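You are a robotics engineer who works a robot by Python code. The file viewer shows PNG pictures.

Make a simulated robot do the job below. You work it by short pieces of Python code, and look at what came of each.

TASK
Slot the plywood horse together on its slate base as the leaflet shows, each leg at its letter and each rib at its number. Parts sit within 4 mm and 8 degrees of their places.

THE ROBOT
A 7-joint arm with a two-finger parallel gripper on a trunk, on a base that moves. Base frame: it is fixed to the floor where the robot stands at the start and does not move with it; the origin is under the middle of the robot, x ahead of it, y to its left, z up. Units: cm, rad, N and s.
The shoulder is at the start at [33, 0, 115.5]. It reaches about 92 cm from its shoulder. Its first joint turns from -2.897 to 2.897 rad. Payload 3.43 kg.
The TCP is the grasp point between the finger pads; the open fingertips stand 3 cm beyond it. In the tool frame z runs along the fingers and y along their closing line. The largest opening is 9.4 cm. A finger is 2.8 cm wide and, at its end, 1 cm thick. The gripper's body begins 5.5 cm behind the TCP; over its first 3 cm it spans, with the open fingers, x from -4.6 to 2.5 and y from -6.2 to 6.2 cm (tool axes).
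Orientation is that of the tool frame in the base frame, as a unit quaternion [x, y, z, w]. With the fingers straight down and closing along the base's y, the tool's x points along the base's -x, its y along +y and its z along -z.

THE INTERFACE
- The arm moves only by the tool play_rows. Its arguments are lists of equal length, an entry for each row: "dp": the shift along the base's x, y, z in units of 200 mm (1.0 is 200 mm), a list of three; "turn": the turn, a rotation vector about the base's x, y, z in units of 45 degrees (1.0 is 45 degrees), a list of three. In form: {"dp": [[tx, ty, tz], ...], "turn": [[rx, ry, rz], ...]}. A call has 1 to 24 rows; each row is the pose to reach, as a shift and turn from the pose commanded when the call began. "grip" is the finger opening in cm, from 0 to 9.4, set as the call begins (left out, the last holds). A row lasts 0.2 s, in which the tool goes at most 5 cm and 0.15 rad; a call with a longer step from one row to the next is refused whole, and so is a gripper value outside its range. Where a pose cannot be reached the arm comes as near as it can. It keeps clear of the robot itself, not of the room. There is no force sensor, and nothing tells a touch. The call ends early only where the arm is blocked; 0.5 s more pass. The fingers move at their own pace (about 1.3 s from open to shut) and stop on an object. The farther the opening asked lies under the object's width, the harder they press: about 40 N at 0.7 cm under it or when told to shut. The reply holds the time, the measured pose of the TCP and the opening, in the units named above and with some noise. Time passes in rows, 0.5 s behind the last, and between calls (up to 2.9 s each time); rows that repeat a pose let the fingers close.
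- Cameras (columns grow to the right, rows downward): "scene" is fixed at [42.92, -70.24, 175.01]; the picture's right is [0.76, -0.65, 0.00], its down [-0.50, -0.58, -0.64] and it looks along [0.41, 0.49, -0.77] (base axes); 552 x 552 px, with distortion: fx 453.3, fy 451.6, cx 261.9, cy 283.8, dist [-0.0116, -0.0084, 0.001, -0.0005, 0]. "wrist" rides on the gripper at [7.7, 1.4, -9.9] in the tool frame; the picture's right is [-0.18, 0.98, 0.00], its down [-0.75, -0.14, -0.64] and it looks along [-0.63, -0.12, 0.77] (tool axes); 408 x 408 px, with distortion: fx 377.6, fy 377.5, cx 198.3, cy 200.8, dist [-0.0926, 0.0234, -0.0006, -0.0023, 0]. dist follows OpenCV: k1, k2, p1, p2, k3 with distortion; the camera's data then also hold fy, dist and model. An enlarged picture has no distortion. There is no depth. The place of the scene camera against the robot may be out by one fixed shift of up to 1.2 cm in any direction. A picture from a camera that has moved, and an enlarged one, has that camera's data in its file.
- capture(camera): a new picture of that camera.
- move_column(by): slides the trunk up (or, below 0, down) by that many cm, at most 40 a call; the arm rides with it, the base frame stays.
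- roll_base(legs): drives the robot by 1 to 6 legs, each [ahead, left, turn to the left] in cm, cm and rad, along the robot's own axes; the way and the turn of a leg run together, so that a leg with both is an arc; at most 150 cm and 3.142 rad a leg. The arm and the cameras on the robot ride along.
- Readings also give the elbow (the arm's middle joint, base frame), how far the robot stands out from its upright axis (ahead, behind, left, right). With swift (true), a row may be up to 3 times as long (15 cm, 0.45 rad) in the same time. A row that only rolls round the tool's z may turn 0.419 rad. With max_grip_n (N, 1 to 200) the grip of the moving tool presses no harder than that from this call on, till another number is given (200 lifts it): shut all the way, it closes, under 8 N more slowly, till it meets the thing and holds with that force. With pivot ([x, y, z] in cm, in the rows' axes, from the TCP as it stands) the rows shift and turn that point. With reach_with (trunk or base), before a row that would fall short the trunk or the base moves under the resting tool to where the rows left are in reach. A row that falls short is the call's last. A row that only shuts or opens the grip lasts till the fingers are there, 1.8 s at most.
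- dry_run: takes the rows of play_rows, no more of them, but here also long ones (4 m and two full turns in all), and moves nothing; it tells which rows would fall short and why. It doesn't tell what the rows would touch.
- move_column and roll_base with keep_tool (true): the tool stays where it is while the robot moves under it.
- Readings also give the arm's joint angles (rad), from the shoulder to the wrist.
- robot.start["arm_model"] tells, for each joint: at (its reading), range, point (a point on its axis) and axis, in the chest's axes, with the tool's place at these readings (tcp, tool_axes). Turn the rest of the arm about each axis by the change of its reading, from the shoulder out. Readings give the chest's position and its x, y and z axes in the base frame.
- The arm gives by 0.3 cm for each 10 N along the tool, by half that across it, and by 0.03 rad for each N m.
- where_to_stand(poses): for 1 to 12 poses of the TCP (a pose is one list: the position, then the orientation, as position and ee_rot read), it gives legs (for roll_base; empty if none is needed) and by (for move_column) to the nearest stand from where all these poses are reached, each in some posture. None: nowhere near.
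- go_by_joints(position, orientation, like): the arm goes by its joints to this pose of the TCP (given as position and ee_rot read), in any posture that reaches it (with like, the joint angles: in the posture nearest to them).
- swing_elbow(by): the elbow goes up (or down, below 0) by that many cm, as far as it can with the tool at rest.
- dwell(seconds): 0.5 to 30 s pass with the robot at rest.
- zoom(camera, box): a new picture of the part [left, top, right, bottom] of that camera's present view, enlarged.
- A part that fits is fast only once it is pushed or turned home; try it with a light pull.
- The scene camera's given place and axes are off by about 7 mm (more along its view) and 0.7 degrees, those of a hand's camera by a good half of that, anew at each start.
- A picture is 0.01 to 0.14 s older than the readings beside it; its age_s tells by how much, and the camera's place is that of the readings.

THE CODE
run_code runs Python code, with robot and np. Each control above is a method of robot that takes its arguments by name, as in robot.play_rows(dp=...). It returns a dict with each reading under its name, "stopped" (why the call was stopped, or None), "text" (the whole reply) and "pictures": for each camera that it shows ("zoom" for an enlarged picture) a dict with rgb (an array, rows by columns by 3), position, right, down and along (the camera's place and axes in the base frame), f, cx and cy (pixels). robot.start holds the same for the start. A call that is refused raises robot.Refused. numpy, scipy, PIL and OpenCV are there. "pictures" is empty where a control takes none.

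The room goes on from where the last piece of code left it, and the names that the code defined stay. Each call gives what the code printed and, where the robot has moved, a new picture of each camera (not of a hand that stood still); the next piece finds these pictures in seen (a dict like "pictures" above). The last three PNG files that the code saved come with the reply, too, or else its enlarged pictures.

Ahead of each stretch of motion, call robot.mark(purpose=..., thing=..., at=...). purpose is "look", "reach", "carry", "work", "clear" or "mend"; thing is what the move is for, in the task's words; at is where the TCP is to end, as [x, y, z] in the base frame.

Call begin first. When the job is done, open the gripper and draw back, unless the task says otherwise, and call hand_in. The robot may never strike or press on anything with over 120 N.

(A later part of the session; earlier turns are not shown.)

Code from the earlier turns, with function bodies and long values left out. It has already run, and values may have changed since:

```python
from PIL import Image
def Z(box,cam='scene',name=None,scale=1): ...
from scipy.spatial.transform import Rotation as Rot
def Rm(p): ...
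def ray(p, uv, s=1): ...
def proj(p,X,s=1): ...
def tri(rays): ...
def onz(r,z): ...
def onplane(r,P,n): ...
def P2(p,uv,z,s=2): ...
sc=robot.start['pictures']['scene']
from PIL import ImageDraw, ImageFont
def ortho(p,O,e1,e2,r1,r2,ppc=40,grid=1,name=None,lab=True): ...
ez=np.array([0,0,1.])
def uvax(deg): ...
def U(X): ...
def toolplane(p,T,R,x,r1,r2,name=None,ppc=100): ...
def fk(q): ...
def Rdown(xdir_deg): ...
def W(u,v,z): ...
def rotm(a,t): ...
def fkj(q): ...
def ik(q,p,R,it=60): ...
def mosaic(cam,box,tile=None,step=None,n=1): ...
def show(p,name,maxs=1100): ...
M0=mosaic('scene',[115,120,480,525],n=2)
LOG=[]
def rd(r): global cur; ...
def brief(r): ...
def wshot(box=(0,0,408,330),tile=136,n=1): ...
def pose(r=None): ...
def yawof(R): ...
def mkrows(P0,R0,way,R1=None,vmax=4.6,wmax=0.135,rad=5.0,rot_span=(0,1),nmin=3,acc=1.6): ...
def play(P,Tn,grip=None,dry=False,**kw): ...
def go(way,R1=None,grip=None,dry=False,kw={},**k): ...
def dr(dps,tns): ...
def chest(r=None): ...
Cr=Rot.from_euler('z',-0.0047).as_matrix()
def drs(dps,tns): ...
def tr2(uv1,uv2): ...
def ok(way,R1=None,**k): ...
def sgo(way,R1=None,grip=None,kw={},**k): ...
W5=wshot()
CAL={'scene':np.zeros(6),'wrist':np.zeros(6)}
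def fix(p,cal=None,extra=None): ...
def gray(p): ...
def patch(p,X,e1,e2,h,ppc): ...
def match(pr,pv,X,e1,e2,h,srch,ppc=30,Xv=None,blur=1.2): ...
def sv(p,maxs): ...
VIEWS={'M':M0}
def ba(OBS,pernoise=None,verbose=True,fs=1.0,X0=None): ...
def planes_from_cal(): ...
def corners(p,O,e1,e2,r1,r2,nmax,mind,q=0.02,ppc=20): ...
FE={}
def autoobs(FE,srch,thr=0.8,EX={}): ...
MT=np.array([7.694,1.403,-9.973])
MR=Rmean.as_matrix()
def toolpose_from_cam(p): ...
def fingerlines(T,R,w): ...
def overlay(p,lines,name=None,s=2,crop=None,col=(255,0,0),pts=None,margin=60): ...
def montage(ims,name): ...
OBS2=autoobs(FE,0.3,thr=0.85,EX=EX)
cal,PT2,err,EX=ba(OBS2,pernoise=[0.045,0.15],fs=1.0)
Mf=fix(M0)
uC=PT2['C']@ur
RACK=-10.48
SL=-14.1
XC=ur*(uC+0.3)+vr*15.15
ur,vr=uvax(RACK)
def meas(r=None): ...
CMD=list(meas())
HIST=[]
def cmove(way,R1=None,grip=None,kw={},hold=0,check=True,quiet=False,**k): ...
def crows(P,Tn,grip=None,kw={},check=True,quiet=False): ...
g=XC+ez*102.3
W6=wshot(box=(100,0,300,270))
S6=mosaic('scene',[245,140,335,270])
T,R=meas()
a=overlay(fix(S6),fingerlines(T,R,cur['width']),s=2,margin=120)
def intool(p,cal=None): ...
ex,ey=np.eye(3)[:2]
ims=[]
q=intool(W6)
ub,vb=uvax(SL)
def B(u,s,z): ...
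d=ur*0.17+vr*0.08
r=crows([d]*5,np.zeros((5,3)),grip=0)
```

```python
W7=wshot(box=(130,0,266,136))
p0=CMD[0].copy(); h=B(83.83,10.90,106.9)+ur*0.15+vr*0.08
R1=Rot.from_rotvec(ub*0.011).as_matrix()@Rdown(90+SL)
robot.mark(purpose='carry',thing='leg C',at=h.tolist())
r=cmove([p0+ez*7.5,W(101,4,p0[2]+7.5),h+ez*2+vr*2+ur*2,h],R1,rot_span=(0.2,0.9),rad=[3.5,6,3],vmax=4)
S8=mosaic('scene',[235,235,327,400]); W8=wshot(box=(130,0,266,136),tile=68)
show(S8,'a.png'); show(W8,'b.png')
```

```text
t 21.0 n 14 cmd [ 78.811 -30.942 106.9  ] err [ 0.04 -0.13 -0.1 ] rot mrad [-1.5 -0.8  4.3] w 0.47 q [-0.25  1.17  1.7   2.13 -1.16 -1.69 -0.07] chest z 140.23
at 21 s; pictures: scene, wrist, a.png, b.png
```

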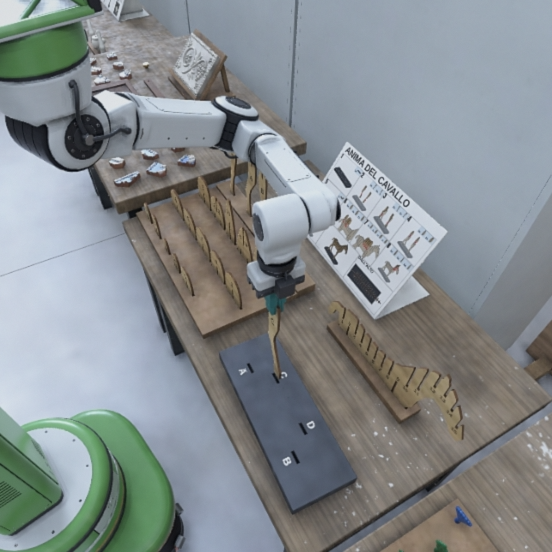

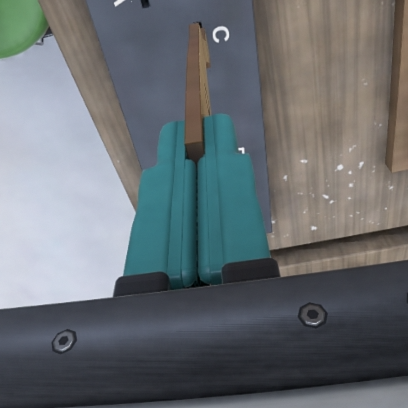

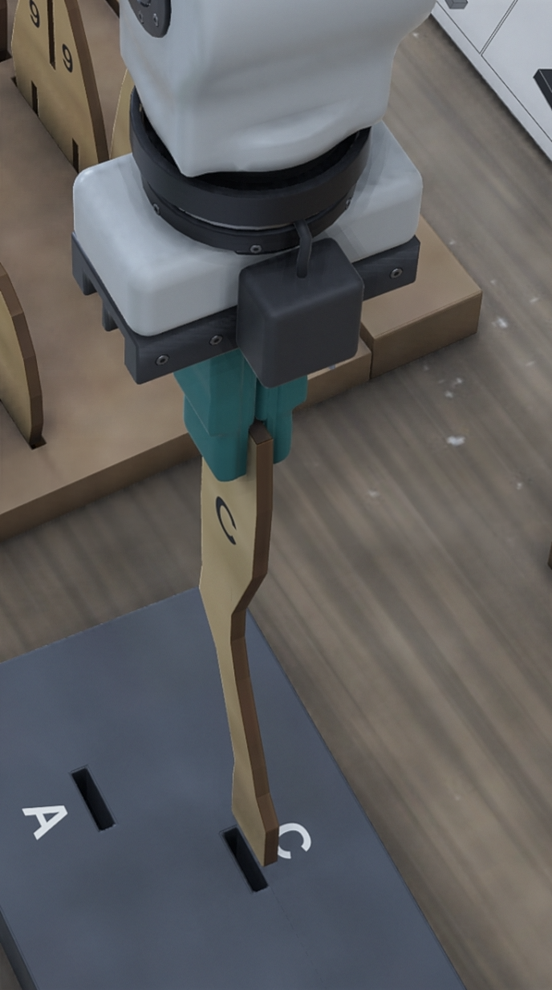

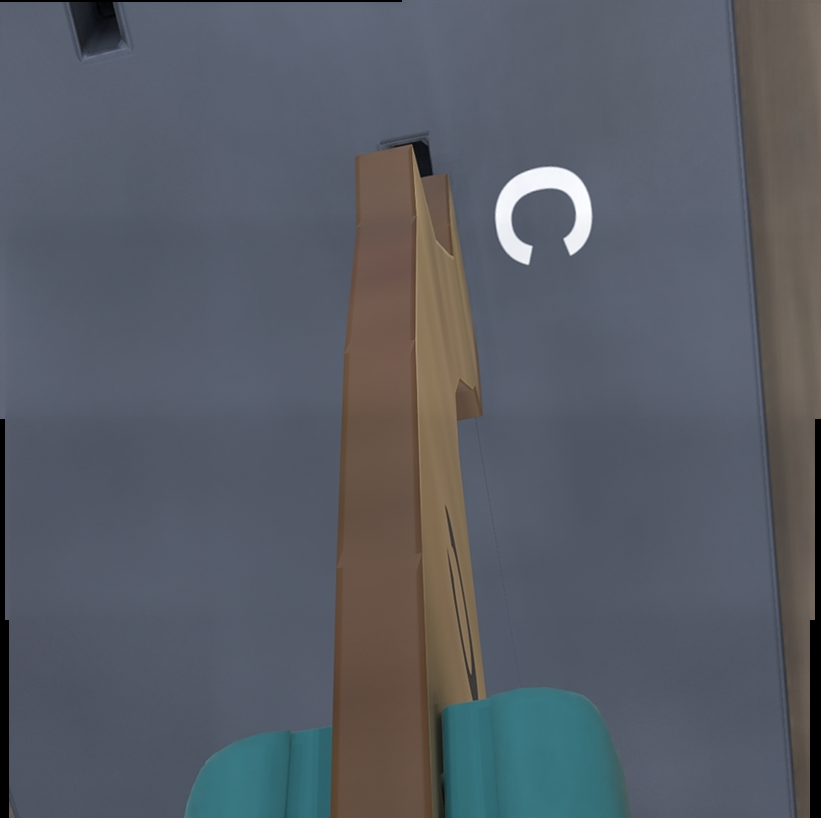

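```python
def crop(p,c,half,s,name=None):
    x0=int(c[0]-half[0]);y0=int(c[1]-half[1]); im=Image.fromarray(p['rgb'].astype(np.uint8)).crop((x0,y0,x0+2*half[0],y0+2*half[1])).resize((2*half[0]*s,2*half[1]*s),Image.BICUBIC)
    q=dict(p);q.pop('_g',None); q.update(rgb=np.array(im),f=p['f']*s,cx=(p['cx']-x0+.5)*s-.5,cy=(p['cy']-y0+.5)*s-.5)
    if name: im.save(name)
    return q
def sshot(X,n=2,half=46):
    uv=proj(fix(sc),X)[0]; return mosaic('scene',[uv[0]-half,uv[1]-half,uv[0]+half,uv[1]+half],n=n)
S8f=fix(sshot(B(83.83,13.33,83),n=4))
c8=crop(S8f,proj(S8f,B(83.83,13.33,82))[0],(70,90),6,'a.png')
W8w=wshot(box=(60,0,408,260))
show(W8w,'b.png')
ortho(S8f,ub*(83.83-0.3),-vb,ez,(10,17),(78,88),ppc=100,grid=0.5,name='c.png');
```

```text
at 21 s; pictures: a.png, b.png, c.png
```

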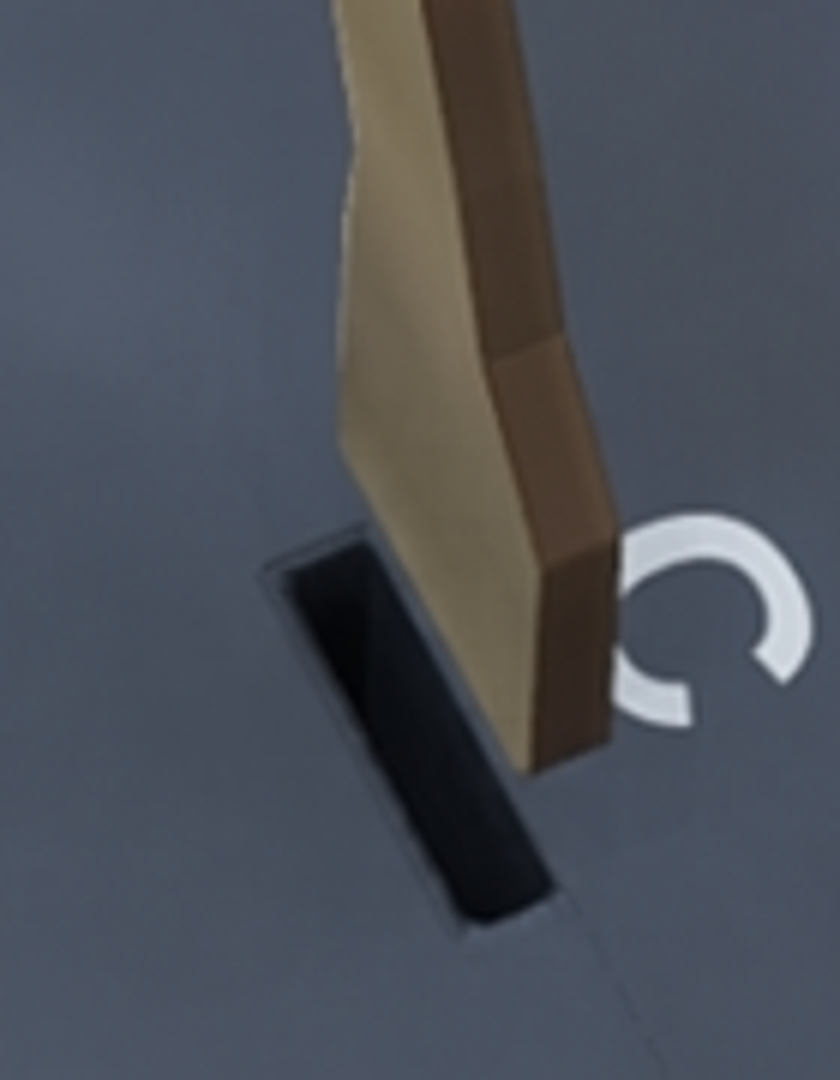

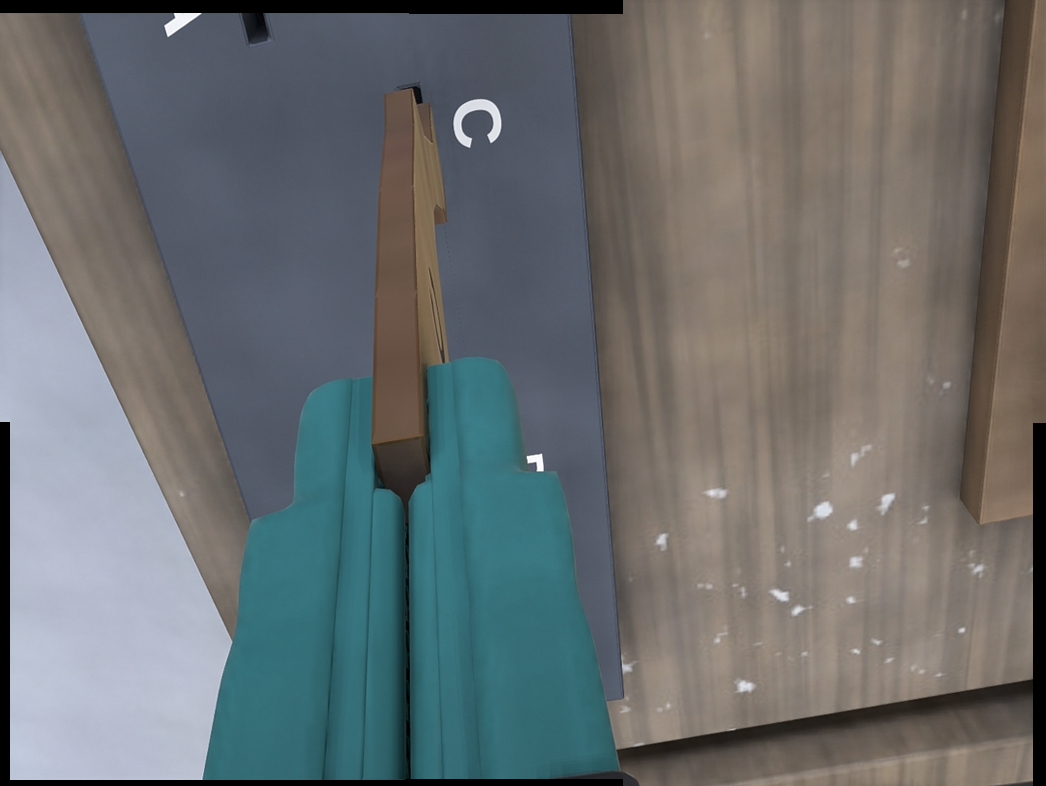

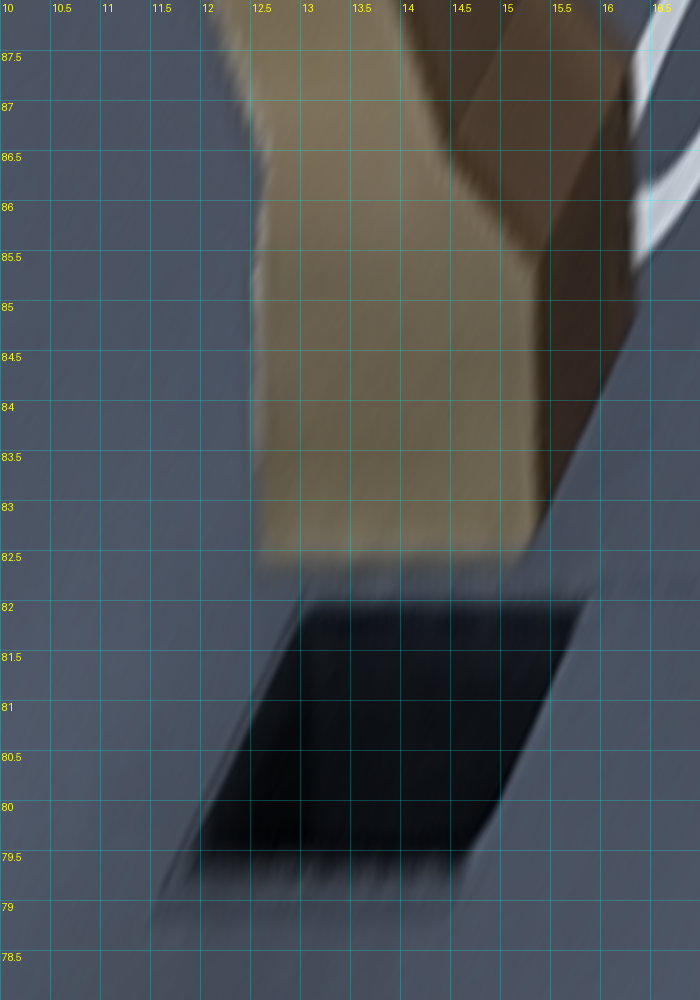

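```python
VIEWS[8]=W8w; gray(W8w); VIEWS[6]=W6; gray(W6); zt=76.1
for i,uv in enumerate([(716,493),(662,541),(822,510),(886,502),(860,455),(855,562),(978,568),(785,600),(745,686),(901,257),(938,385),(720,637),(181,493),(877,645),(707,33),(851,600)]):
    FE['U%d'%i]=dict(X=onz(ray(fix(W8w),uv),zt),e1=vr,e2=ur,h=0.9,ref=8)
for i,uv in enumerate([(448,42),(545,372),(403,589),(494,255)]):
    FE['V%d'%i]=dict(X=onz(ray(fix(W6),uv),zt),e1=vr,e2=ur,h=0.8,ref=6)
def rebundle(srch=0.5,thr=0.85,verbose=True):
    global OBS2,PT2,EX,err,Mf
    OBS2=autoobs(FE,srch,thr=thr,EX=EX)
    for it in range(2):
        cal,PT2,err,EX=ba(OBS2,pernoise=[0.06,0.15],fs=1.0,verbose=verbose and it==1)
        OBS2=[o for o in OBS2 if err[(o[0],o[1])]<1.5]; cnt={}
        for o in OBS2: cnt[o[0]]=cnt.get(o[0],0)+1
        OBS2=[o for o in OBS2 if cnt[o[0]]>1]
    CAL.update(cal); Mf=fix(M0)
    for k in FE:
        if k in PT2: FE[k]['X']=PT2[k]
rebundle()
print({k:round(X[2],2) for k,X in PT2.items() if k[0] in 'TUV'}); print(PT2['slC'],PT2['slotC'],PT2['C'])
```

```text
scene [ 0.784 -0.49  -1.292 -0.142 -1.591 -2.123] +- [0.243 0.344 0.39  0.188 0.205 0.203]
wrist [-0.173 -0.335 -0.094 -0.425  0.508  0.19 ] +- [0.098 0.281 0.318 0.147 0.184 0.196]
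 view 0 6 med 0.13 max 0.3 [ 0.005  0.028  0.009 -0.104  0.028  0.046]
 view 1 11 med 0.1 max 0.3 [-0.03  -0.014  0.036  0.002 -0.04   0.088]
 view 2 19 med 0.13 max 0.4 [ 0.053  0.021 -0.033 -0.006  0.19  -0.134]
 view 3 32 med 0.1 max 0.6 [-0.055 -0.022  0.013  0.091 -0.176 -0.053]
 view 4 15 med 0.14 max 0.6 [-0.008 -0.023 -0.033  0.01  -0.027 -0.01 ]
 view 5 19 med 0.08 max 0.4 [ 0.035  0.026  0.035 -0.047  0.126  0.007]
 view 6 3 med 0.31 max 0.4 [ 0.001 -0.004 -0.023  0.001 -0.018  0.031]
 view 8 16 med 0.03 max 0.2 [-0.006 -0.017 -0.006  0.025 -0.021  0.014]
 view M 57 med 0.1 max 0.5 
{'T0': np.float64(75.97), 'T1': np.float64(75.96), 'T10': np.float64(75.94), 'T11': np.float64(75.95), 'T12': np.float64(75.96), 'T13': np.float64(75.99), 'T2': np.float64(75.96), 'T20': np.float64(75.93), 'T6': np.float64(75.99), 'T7': np.float64(75.94), 'T8': np.float64(75.98), 'T9': np.float64(75.98), 'U0': np.float64(76.0), 'U1': np.float64(76.0), 'U10': np.float64(75.99), 'U11': np.float64(75.99), 'U13': np.float64(75.97), 'U15': np.float64(75.98), 'U2': np.float64(76.0), 'U3': np.float64(75.99), 'U4': np.float64(76.0), 'U5': np.float64(75.99), 'U6': np.float64(75.97), 'U7': np.float64(75.99), 'U8': np.float64(75.98), 'U9': np.float64(75.99), 'V1': np.float64(75.96), 'V2': np.float64(75.96), 'V3': np.float64(76.02)}
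[ 79.887 -34.114  79.436] [ 78.064 -33.49   79.416] [104.851  -4.483  95.117]
at 21 s; pictures: none, as the robot has not moved
```

```python
zs=PT2['slC'][2]-0.01
def enh(a,lo,hi): return ((a.astype(float)-lo)/(hi-lo)*255).clip(0,255).astype(np.uint8)
def gridon(a,r1,r2,ppc,grid):
    I=Image.fromarray(a);d=ImageDraw.Draw(I,'RGBA');H,W_=a.shape[:2]
    for t in np.arange(np.ceil(r1[0]/grid)*grid,r1[1],grid):
        x=(t-r1[0])*ppc; d.line([(x,0),(x,H)],fill=(0,255,255,50)); d.text((x+2,2),'%g'%round(t,2),fill=(255,255,0,255))
    for t in np.arange(np.ceil(r2[0]/grid)*grid,r2[1],grid):
        y=(r2[1]-t)*ppc; d.line([(0,y),(W_,y)],fill=(0,255,255,50)); d.text((2,y+1),'%g'%round(t,2),fill=(255,255,0,255))
    return np.array(I)
rows=[]
for pair in [[(83.9,13.4),(83.9,27)],[(79.5,8.4),(79.5,31.8)]]:
    rows.append(np.hstack([gridon(enh(ortho(Mf,ez*zs,-vb,ub,(s-2,s+2),(u-1,u+1),ppc=180,grid=0),20,120),(s-2,s+2),(u-1,u+1),180,0.25) for u,s in pair]))
Image.fromarray(np.vstack(rows)).save('a.png')
W8f=fix(W8,extra=EX[8]); S8f=fix(dict(S8f,position=sc['position'],right=sc['right'],down=sc['down'],along=sc['along']))
c8=crop(S8f,proj(S8f,B(83.83,13.33,82))[0],(70,90),6,'b.png')
ortho(W8f,ez*zs,-vb,ub,(11,18),(82,87),ppc=150,grid=0.5,name='c.png');
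```

```text
Traceback (most recent call last):
  File "code42", line 14, in <module>
    Image.fromarray(np.vstack(rows)).save('a.png')
                    ~~~~~~~~~^^^^^^
ValueError: all the input array dimensions except for the concatenation axis must match exactly, but along dimension 1, the array at index 0 has size 1440 and the array at index 1 has size 1439
at 21 s; pictures: none, as the robot has not moved
```

```python
Image.fromarray(np.vstack([r_[:,:1439] for r_ in rows])).save('a.png')
W8f=fix(W8,extra=EX[8]); S8f=fix(dict(S8f,position=sc['position'],right=sc['right'],down=sc['down'],along=sc['along']))
c8=crop(S8f,proj(S8f,B(83.83,13.33,82))[0],(70,90),6,'b.png')
ortho(W8f,ez*zs,-vb,ub,(11,18),(82,87),ppc=150,grid=0.5,name='c.png');
```

```text
at 21 s; pictures: a.png, b.png, c.png
```

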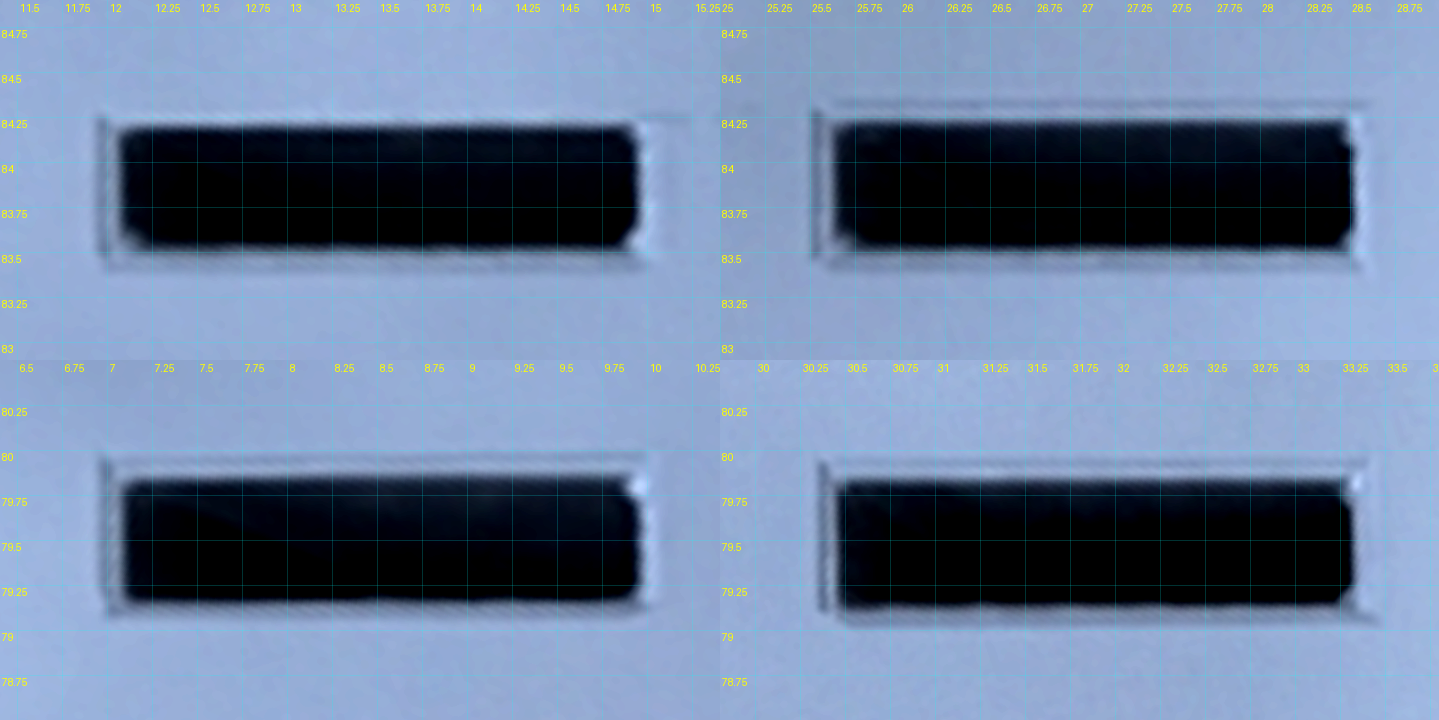

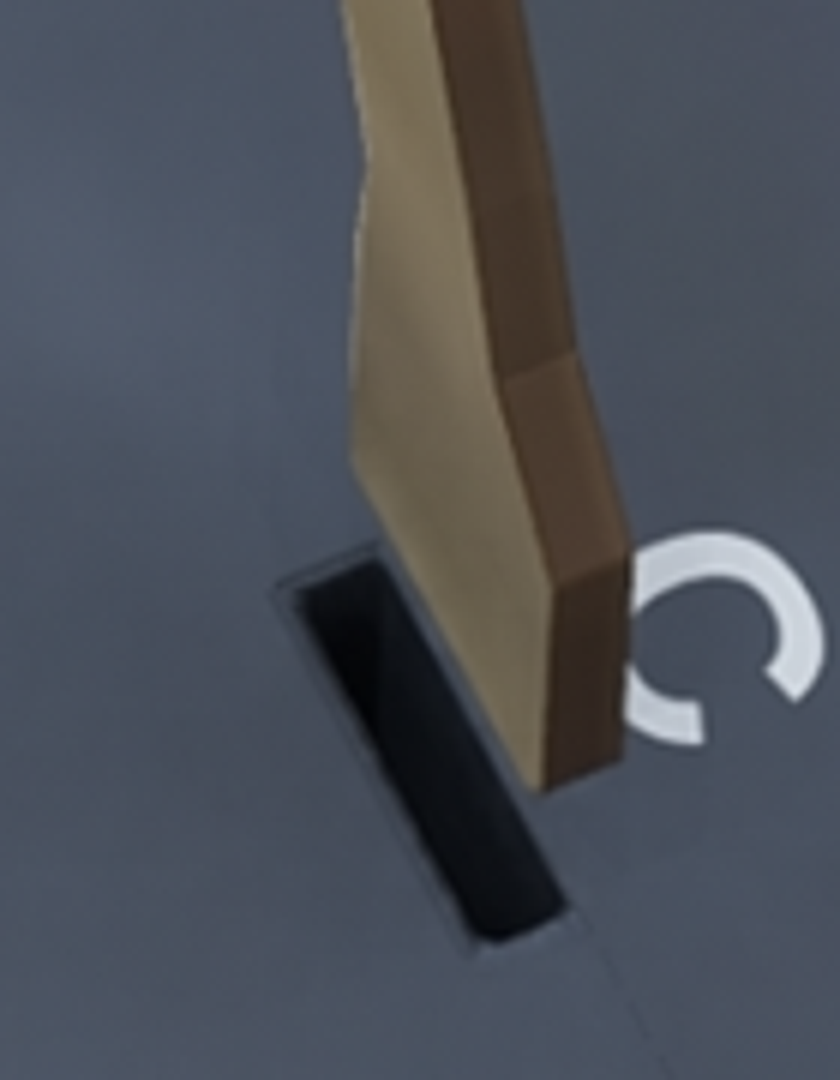

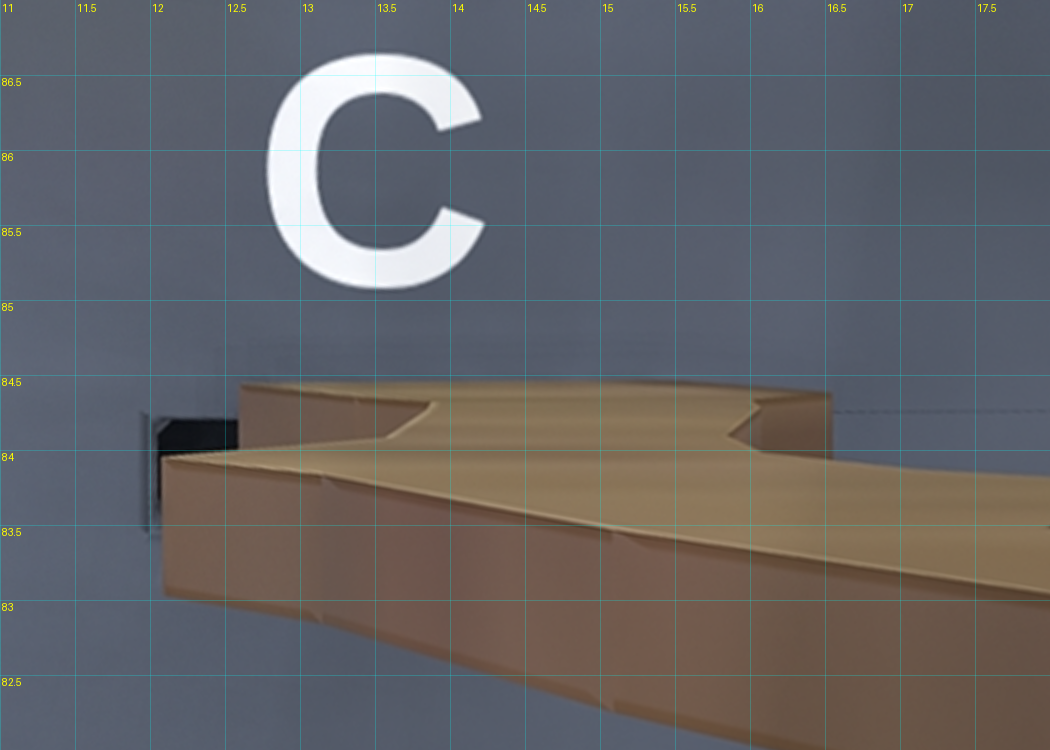

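```python
def Bc(X): X=np.asarray(X); return np.array([X@ub,-X@vb,X[...,2]]).T
def rto(p,X): o=np.array(p['position']); d=X-o; return o,d/np.linalg.norm(d)
X,e=tri([rto(W8f,B(84.38,16.55,zs)),ray(c8,(632,552))]); print('front +u corner',Bc(X),e)
uf=X@ub-0.6
for uv in [(553,590),(542,795),(352,455),(501,380)]: print(uv,Bc(onplane(ray(c8,uv),ub*uf,ub)))
print('+u bottom front',Bc(onplane(ray(c8,(623,761)),ub*(uf+0.6),ub)))
print('rear +u corner',Bc(onz(rto(W8f,B(84.45,12.6,zs)),X[2])))
Tt,Rt_=toolpose_from_cam(fix(W8,cal={'wrist':EX[8]})); print('tool',Bc(Tt),'tilt about u,v,z',np.array([ub,vb,ez])@Rot.from_matrix(Rt_@Rdown(90+SL).T).as_rotvec())
print('foot in tool',Rt_.T@(X-Tt))
```

```text
front +u corner [84.491 14.89  83.979] [0.015039108825518918, 0.01503910882553819]
(553, 590) [83.891 14.936 84.022]
(542, 795) [83.891 14.962 81.331]
(352, 455) [83.891 12.154 81.177]
(501, 380) [83.891 14.104 85.356]
+u bottom front [84.491 14.936 81.268]
rear +u corner [84.567 11.427 83.979]
tool [ 84.158  10.919 106.846] tilt about u,v,z [ 0.011 -0.     0.005]
foot in tool [-4.223  0.304 22.822]
at 21 s; pictures: none, as the robot has not moved
```

```python
S8a=fix(S8)
a=ortho(S8a,ub*83.88,-vb,ez,(8,16),(80,108),ppc=40)
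uC=PT2['C']@ur; vC=PT2['C']@vr; print(uC,vC)
ims=[ortho(Mf,ur*(PT2[k]@ur-0.005),-vr,ez,(-PT2[k]@vr-5.5,-PT2[k]@vr+5),(77,105),ppc=36) for k in 'DABC']
montage(ims,'b.png')
q=intool(W8w); b=ortho(q,np.array([0,0,0.5]),ey,ex,(-1.5,1.5),(-2.5,2.5),ppc=160,grid=0.25)
montage([a,b],'a.png')
```

```text
103.91700206296706 14.662850435144378
at 21 s; pictures: b.png, a.png
```

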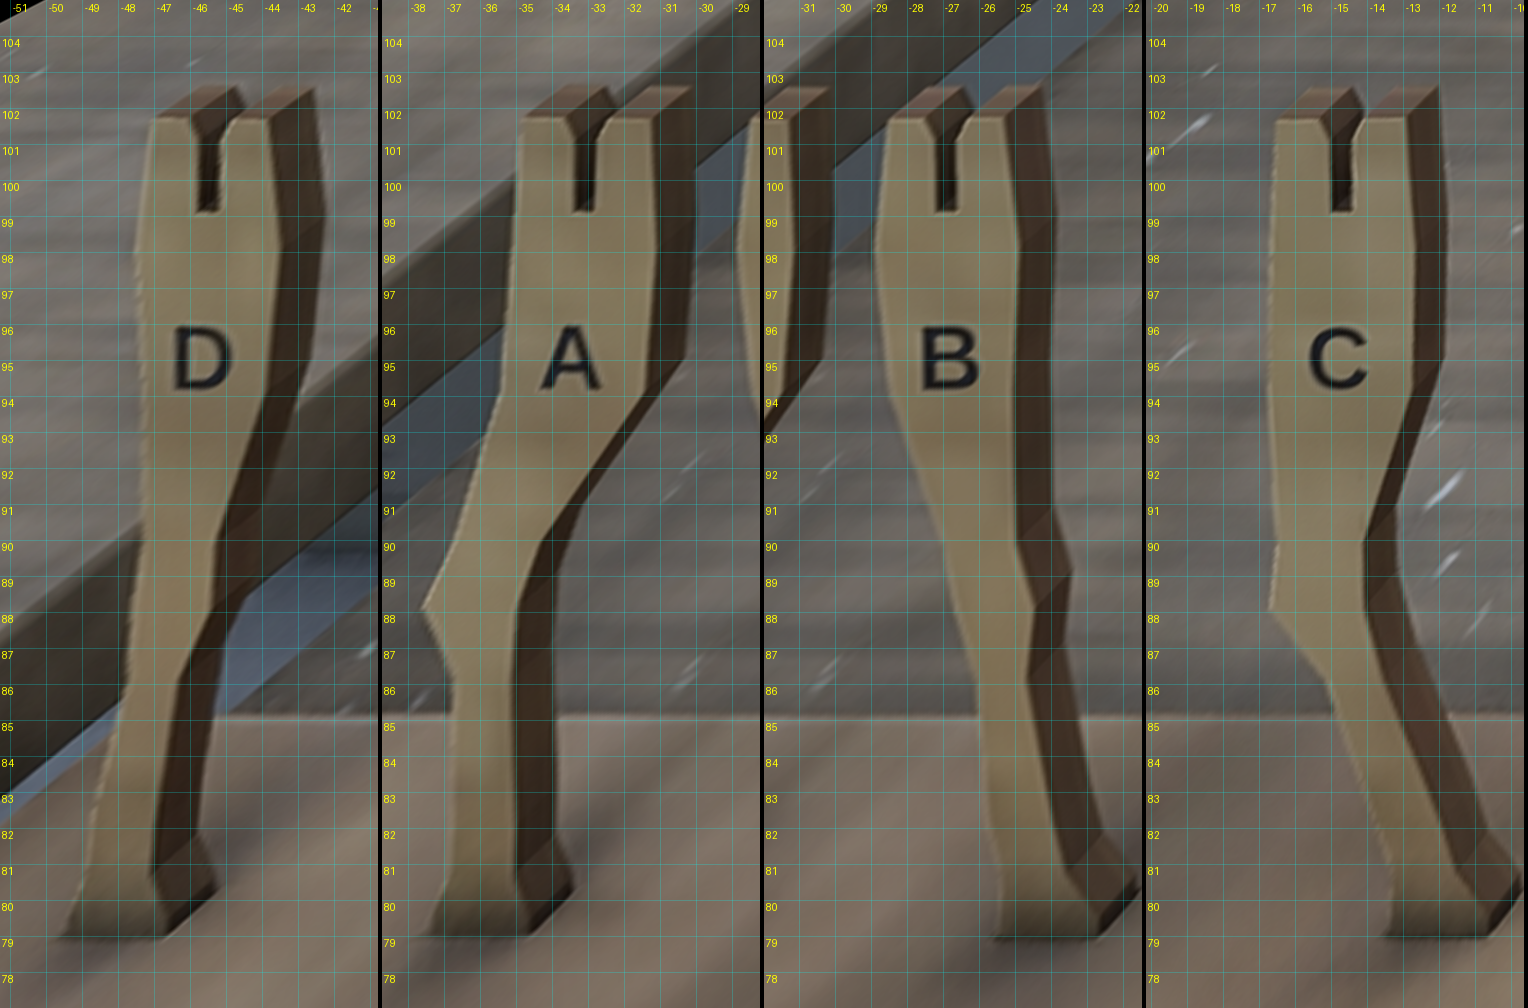

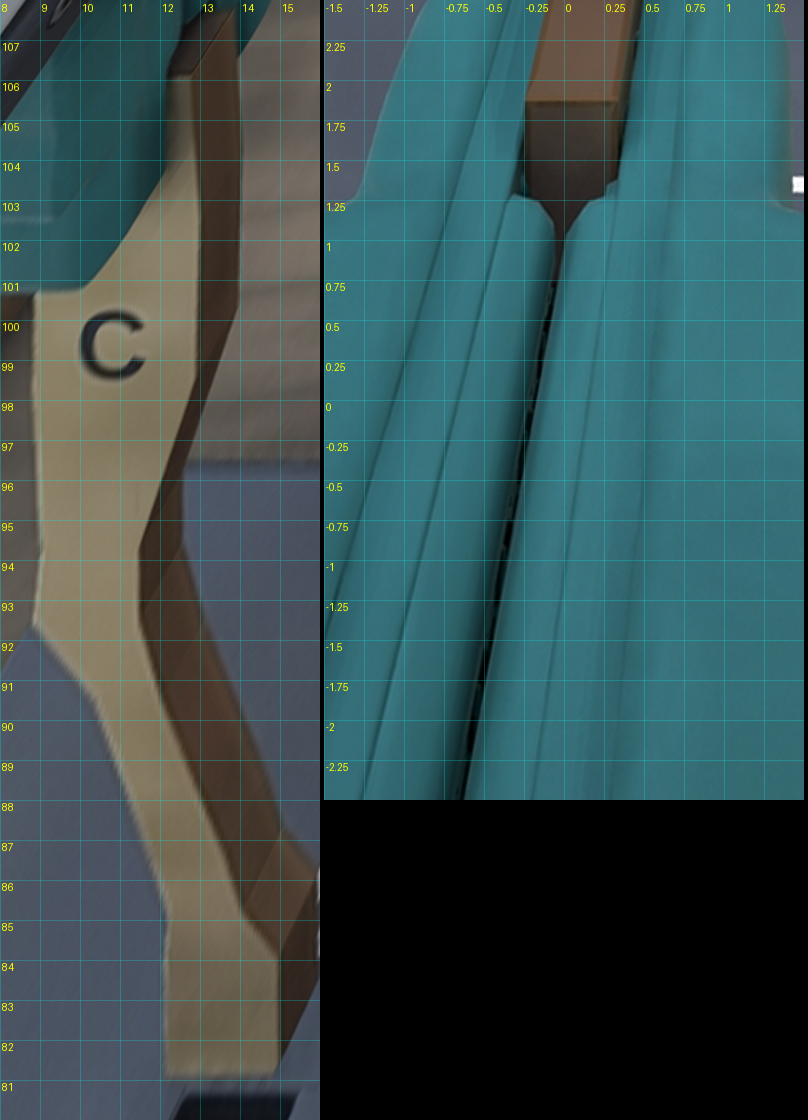

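```python
def adjust(dp,rv=(0,0,0),piv=None,n=4,**k):
    """shift by dp and turn by rv (world axes) about the world point piv"""
    rv=np.array(rv,float); dp=np.array(dp,float)
    if piv is not None: a=np.array(piv)-CMD[0]; dp=dp+a-Rot.from_rotvec(rv).apply(a)
    f=np.sin(np.linspace(0,np.pi/2,n+1)[1:])[:,None]
    return crows(f*dp,f*rv,**k)
foot=B(84.19,13.55,81.25)
robot.mark(purpose='carry',thing='leg C',at=(CMD[0]+B(-0.32,0.04,-1.5)).tolist())
r=adjust(B(-0.32,-0.06,-1.5),ub*0.004-ez*0.004,piv=foot,n=3)
def footview(u,s,zb,name='a.png'):
    S=fix(sshot(B(u,s,82),n=3)); Wv=wshot(box=(150,0,260,68),tile=68); Wf=fix(Wv)
    # fix the wrist view on the slate's letter
    return S,Wv
S9,W9=footview(83.87,13.48,79.75)
a=ortho(S9,ub*(83.87-0.3),-vb,ez,(11,17),(78,85),ppc=120,grid=0.5)
b=ortho(fix(W9),ez*zs,ub,vb,(82,87),(-17.5,-11),ppc=130,grid=0.5)
montage([a,b],'a.png')
```

```text
t 21.9 n 3 cmd [ 78.501 -30.908 105.411] err [-0.06 -0.15 -0.1 ] rot mrad [ 9.5  2.4 -0.5] w 0.47 q [-0.25  1.15  1.73  2.11 -1.13 -1.68 -0.07] chest z 140.22
at 22 s; pictures: scene, wrist, a.png
```

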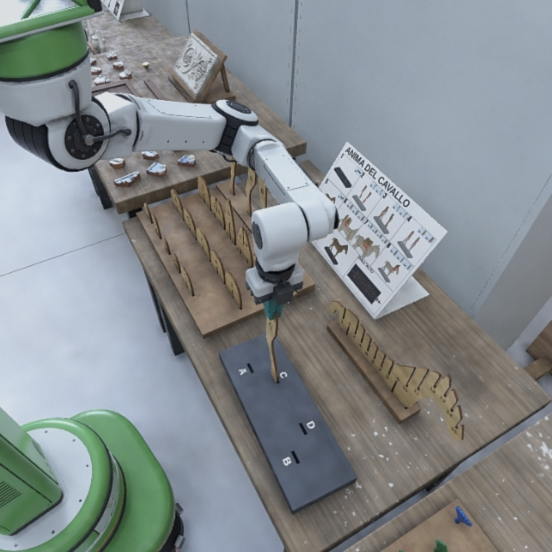

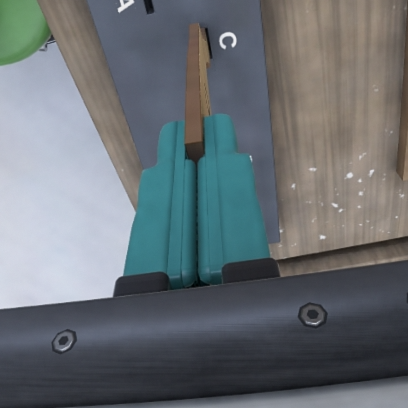

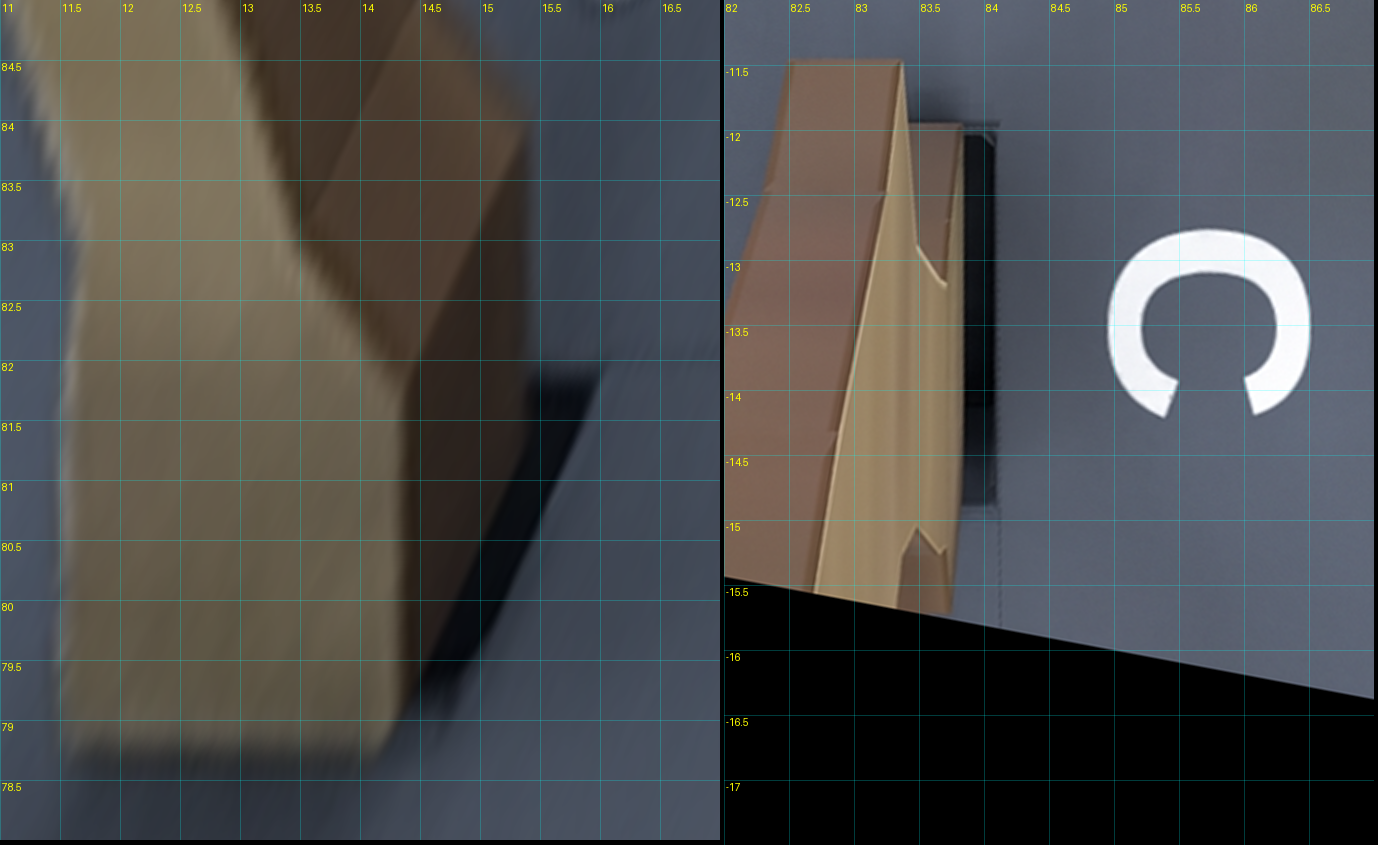

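```python
def jac_world(r=None):
    r=r or cur; q=np.array(r['joint angles']); p,R,J,P=fkj(q); J=J.copy(); J[:3]*=30
    return np.vstack([Cr@J[:3],Cr@J[3:]])
J=jac_world(); Js=J.copy(); Js[:3]/=30; Ji=np.linalg.pinv(Js)
print('J rot (u,v,z rows)\n',np.array([ub,vb,ez])@J[3:]); print('J pos\n',np.array([ub,vb,ez])@J[:3])
for n,d in [('down',-ez),('+u',ub),('+s',-vb)]: print(n,Ji@np.r_[d/30,0,0,0]*1000)
for a,b in zip(LOG[-4:-1],LOG[-3:]): print(np.array(b['joint angles'])-a['joint angles'])
for l in LOG[-5:]:
    p,R,_,_=fkj(np.array(l['joint angles'])); T,Rr=pose(l); print((np.array([58.17,-5.52,l['chest position'][2]])+Cr@p-T).round(2),(Rot.from_matrix(Cr@R@Rr.T).as_rotvec()*1000).round(1))
```

```text
J rot (u,v,z rows)
 [[ 0.     0.468  0.806 -0.431 -0.07  -0.997 -0.002]
 [ 0.    -0.884  0.427 -0.048 -0.994  0.071  0.022]
 [-1.    -0.    -0.408 -0.901  0.086  0.004 -1.   ]]
J pos
 [[-19.691  30.864 -22.976 -28.063  20.264  -1.457  -0.001]
 [-25.996  16.352  17.552  -3.393  -2.001 -20.443  -0.002]
 [ -0.007  13.756 -26.995  13.604  -6.516  -0.447  -0.   ]]
down [ -4.847 -10.889  20.547 -11.493  20.335  15.011   8.63 ]
+u [ -3.531   6.823  -7.538 -24.888  -6.892   8.279  28.481]
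+s [ 32.738  -5.074 -11.925 -18.754  -0.233  -3.873 -11.005]
[ 0.005  0.    -0.002 -0.009 -0.002  0.     0.005]
[ 0.644 -0.087 -0.014  0.55   0.087 -0.248 -1.096]
[ 0.004 -0.018  0.031 -0.014  0.027  0.009  0.007]
[ 0.03 -0.05  0.11] [ 2.3 -0.8 -0. ]
[0.01 0.17 0.09] [-0.1 -1.9 -0.9]
[0.03 0.07 0.05] [ 0.  -0.7 -1.5]
[0.24 0.03 0.03] [ 1.8 -0.1 -0.4]
[0.16 0.1  0.02] [-2.  -1.4 -0.1]
at 22 s; pictures: none, as the robot has not moved
```

```python
LETTER={'C':dict(X=PT2['slC'])}
def wfix_on(Wv,X,h=1.2,e1=None,e2=None):
    """shift a wrist view so that the flat mark at X lies where the scene camera has it"""
    Wf=fix(Wv); m=match(Mf,Wf,X,vr if e1 is None else e1,ur if e2 is None else e2,h,0.4,ppc=40)
    if m is None: print('no match'); return Wf
    Wf['position']=Wf['position']+(X-m[0]); print('wrist shift',Bc(X-m[0]).round(3),'ncc %.2f'%m[1]); return Wf
r=adjust(B(0.2,0.21,-0.2),n=2)
S9,W9=footview(83.87,13.48,79.75); W9f=wfix_on(W9,PT2['slC'])
a=ortho(S9,ub*(83.87-0.3),-vb,ez,(11,17),(78,85),ppc=120,grid=0.5)
b=ortho(W9f,ez*zs,ub,vb,(82.5,85.5),(-16,-11),ppc=200,grid=0.25)
montage([a,b],'a.png')
```

```text
t 22.5 n 2 cmd [ 78.644 -31.16  105.211] err [-0.   -0.02 -0.05] rot mrad [ 9.   1.4 -1. ] w 0.47 q [-0.24  1.15  1.73  2.1  -1.13 -1.68 -0.06] chest z 140.22
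wrist shift [0.085 0.074 0.   ] ncc 0.99
at 22 s; pictures: scene, wrist, a.png
```

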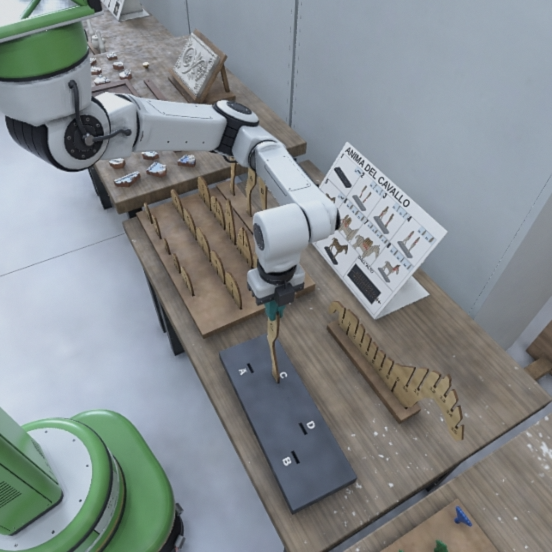

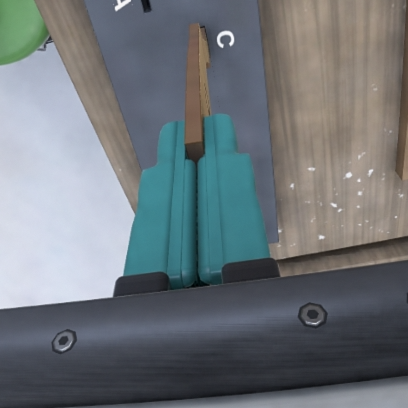

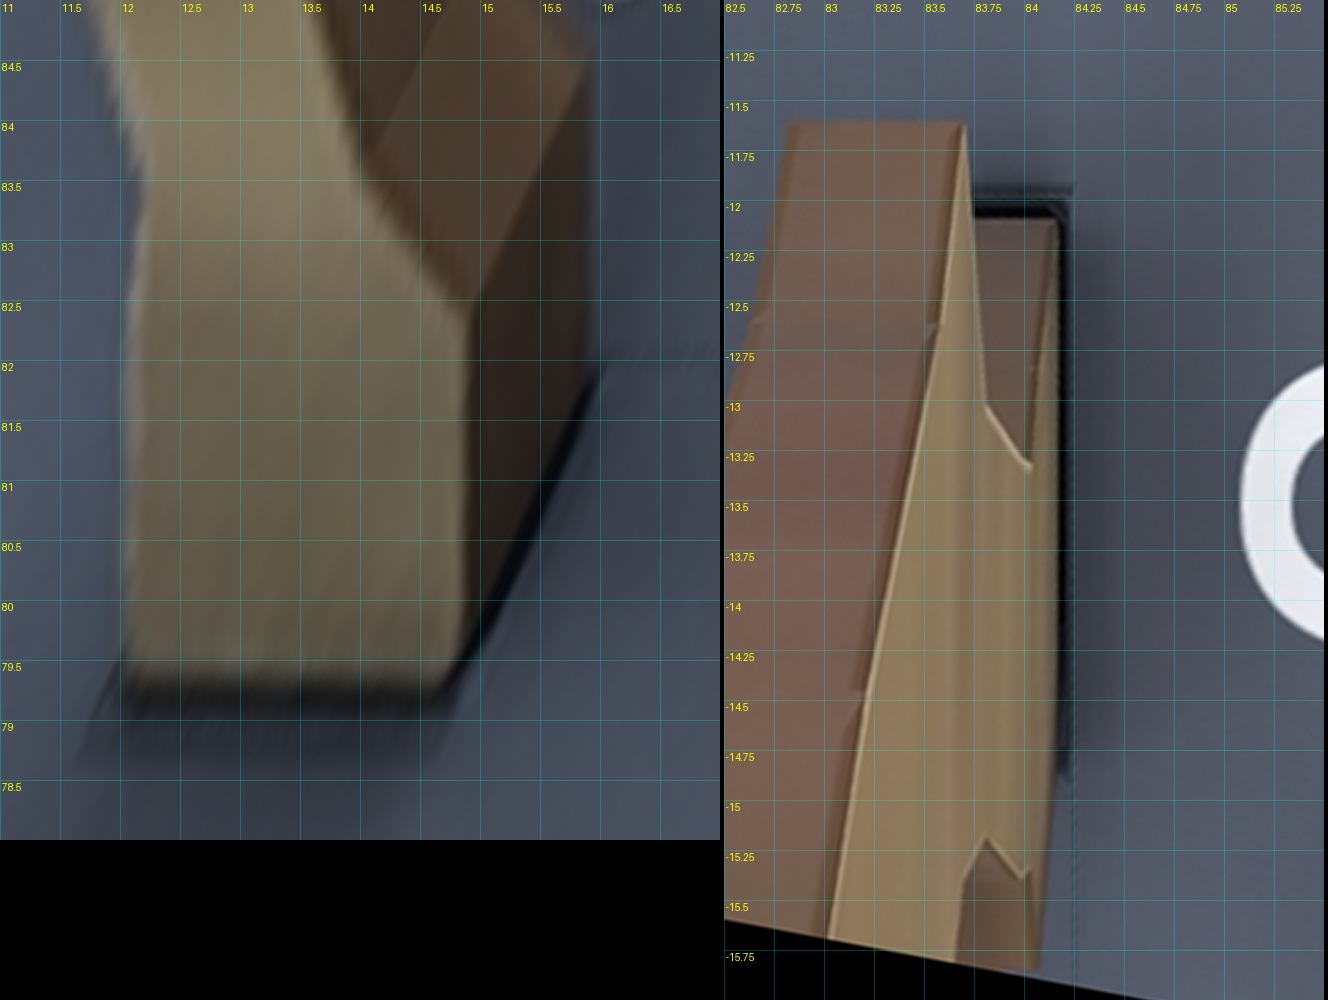

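```python
robot.mark(purpose='carry',thing='leg C',at=(CMD[0]-ez*2.9).tolist())
r=crows([-ez*0.3,-ez*0.8],np.zeros((2,3)))
```

```text
t 23.2 n 2 cmd [ 78.644 -31.16  104.411] err [ 0.02 -0.18 -0.12] rot mrad [11.2  0.3 -0.9] w 0.47 q [-0.24  1.14  1.75  2.09 -1.11 -1.67 -0.06] chest z 140.23
at 23 s; pictures: scene, wrist
```

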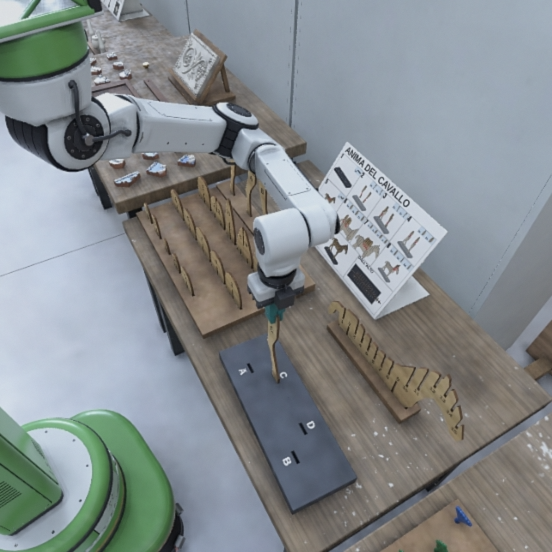

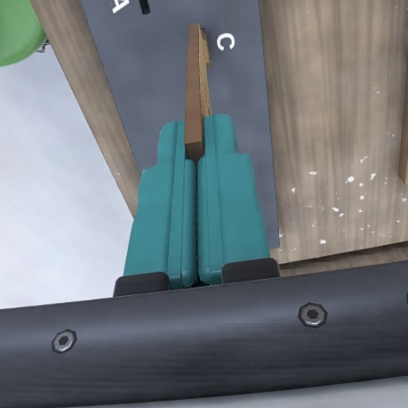

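```python
robot.mark(purpose='work',thing='leg C',at=(CMD[0]-ez*2.4).tolist())
r=adjust(-ez*2.4,-ub*0.011,piv=B(83.87,13.48,78),n=4)
S=fix(mosaic('scene',[235,265,327,400]))
ortho(S,ub*(83.87-0.3),-vb,ez,(7,17),(77,105),ppc=40,name='a.png');
```

```text
t 24.1 n 4 cmd [ 78.714 -30.878 101.983] err [-0.04 -0.08  0.67] rot mrad [ 5.7 -1.2 -0.3] w 0.47 q [-0.27  1.12  1.78  2.08 -1.07 -1.63 -0.03] chest z 140.28
at 24 s; pictures: scene, wrist, a.png
```

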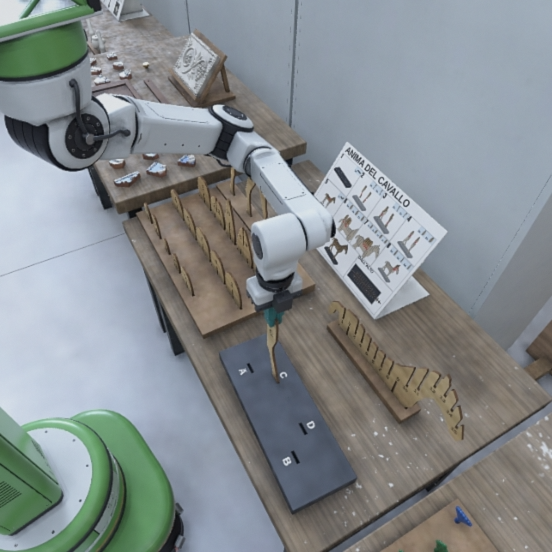

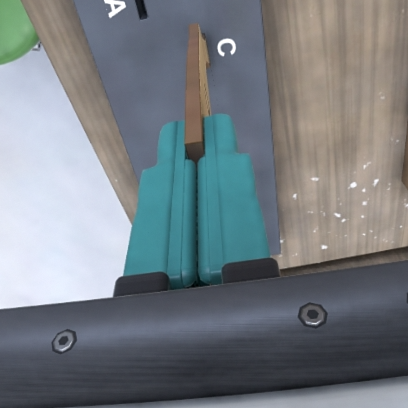

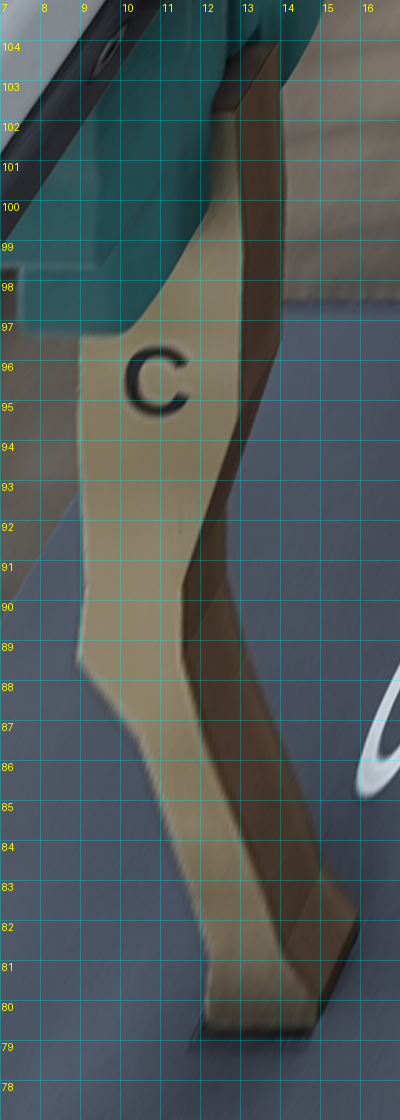

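```python
def shift_between(Sa,Sb,X,e1,e2,h=1.3,srch=0.8):
    m=match(Sa,Sb,X,e1,e2,h,srch,ppc=30); return (None if m is None else (Bc(m[0]-X).round(3),round(m[1],3)))
Xl=B(83.57,10.9,95.5)
Sa=fix(sshot(Xl,n=2))
robot.mark(purpose='work',thing='leg C',at=(CMD[0]+ez*1.0).tolist())
r=crows([ez*0.6,ez*1.0],np.zeros((2,3)))
Sb=fix(sshot(Xl,n=2)); print(shift_between(Sa,Sb,Xl,vb,ez), shift_between(Sa,Sb,B(83.57,13.8,81.5),vb,ez,h=1.2))
Image.fromarray(np.zeros((4,4,3),np.uint8)).save('a.png')
```

```text
t 25.0 n 2 cmd [ 78.714 -30.878 102.983] err [-0.03 -0.16 -0.1 ] rot mrad [ 7.3 -3.6 -0.8] w 0.47 q [-0.27  1.12  1.78  2.09 -1.08 -1.64 -0.04] chest z 140.21
(array([-0.   ,  0.035,  0.201]), 0.999) None
at 25 s; pictures: scene, wrist
```

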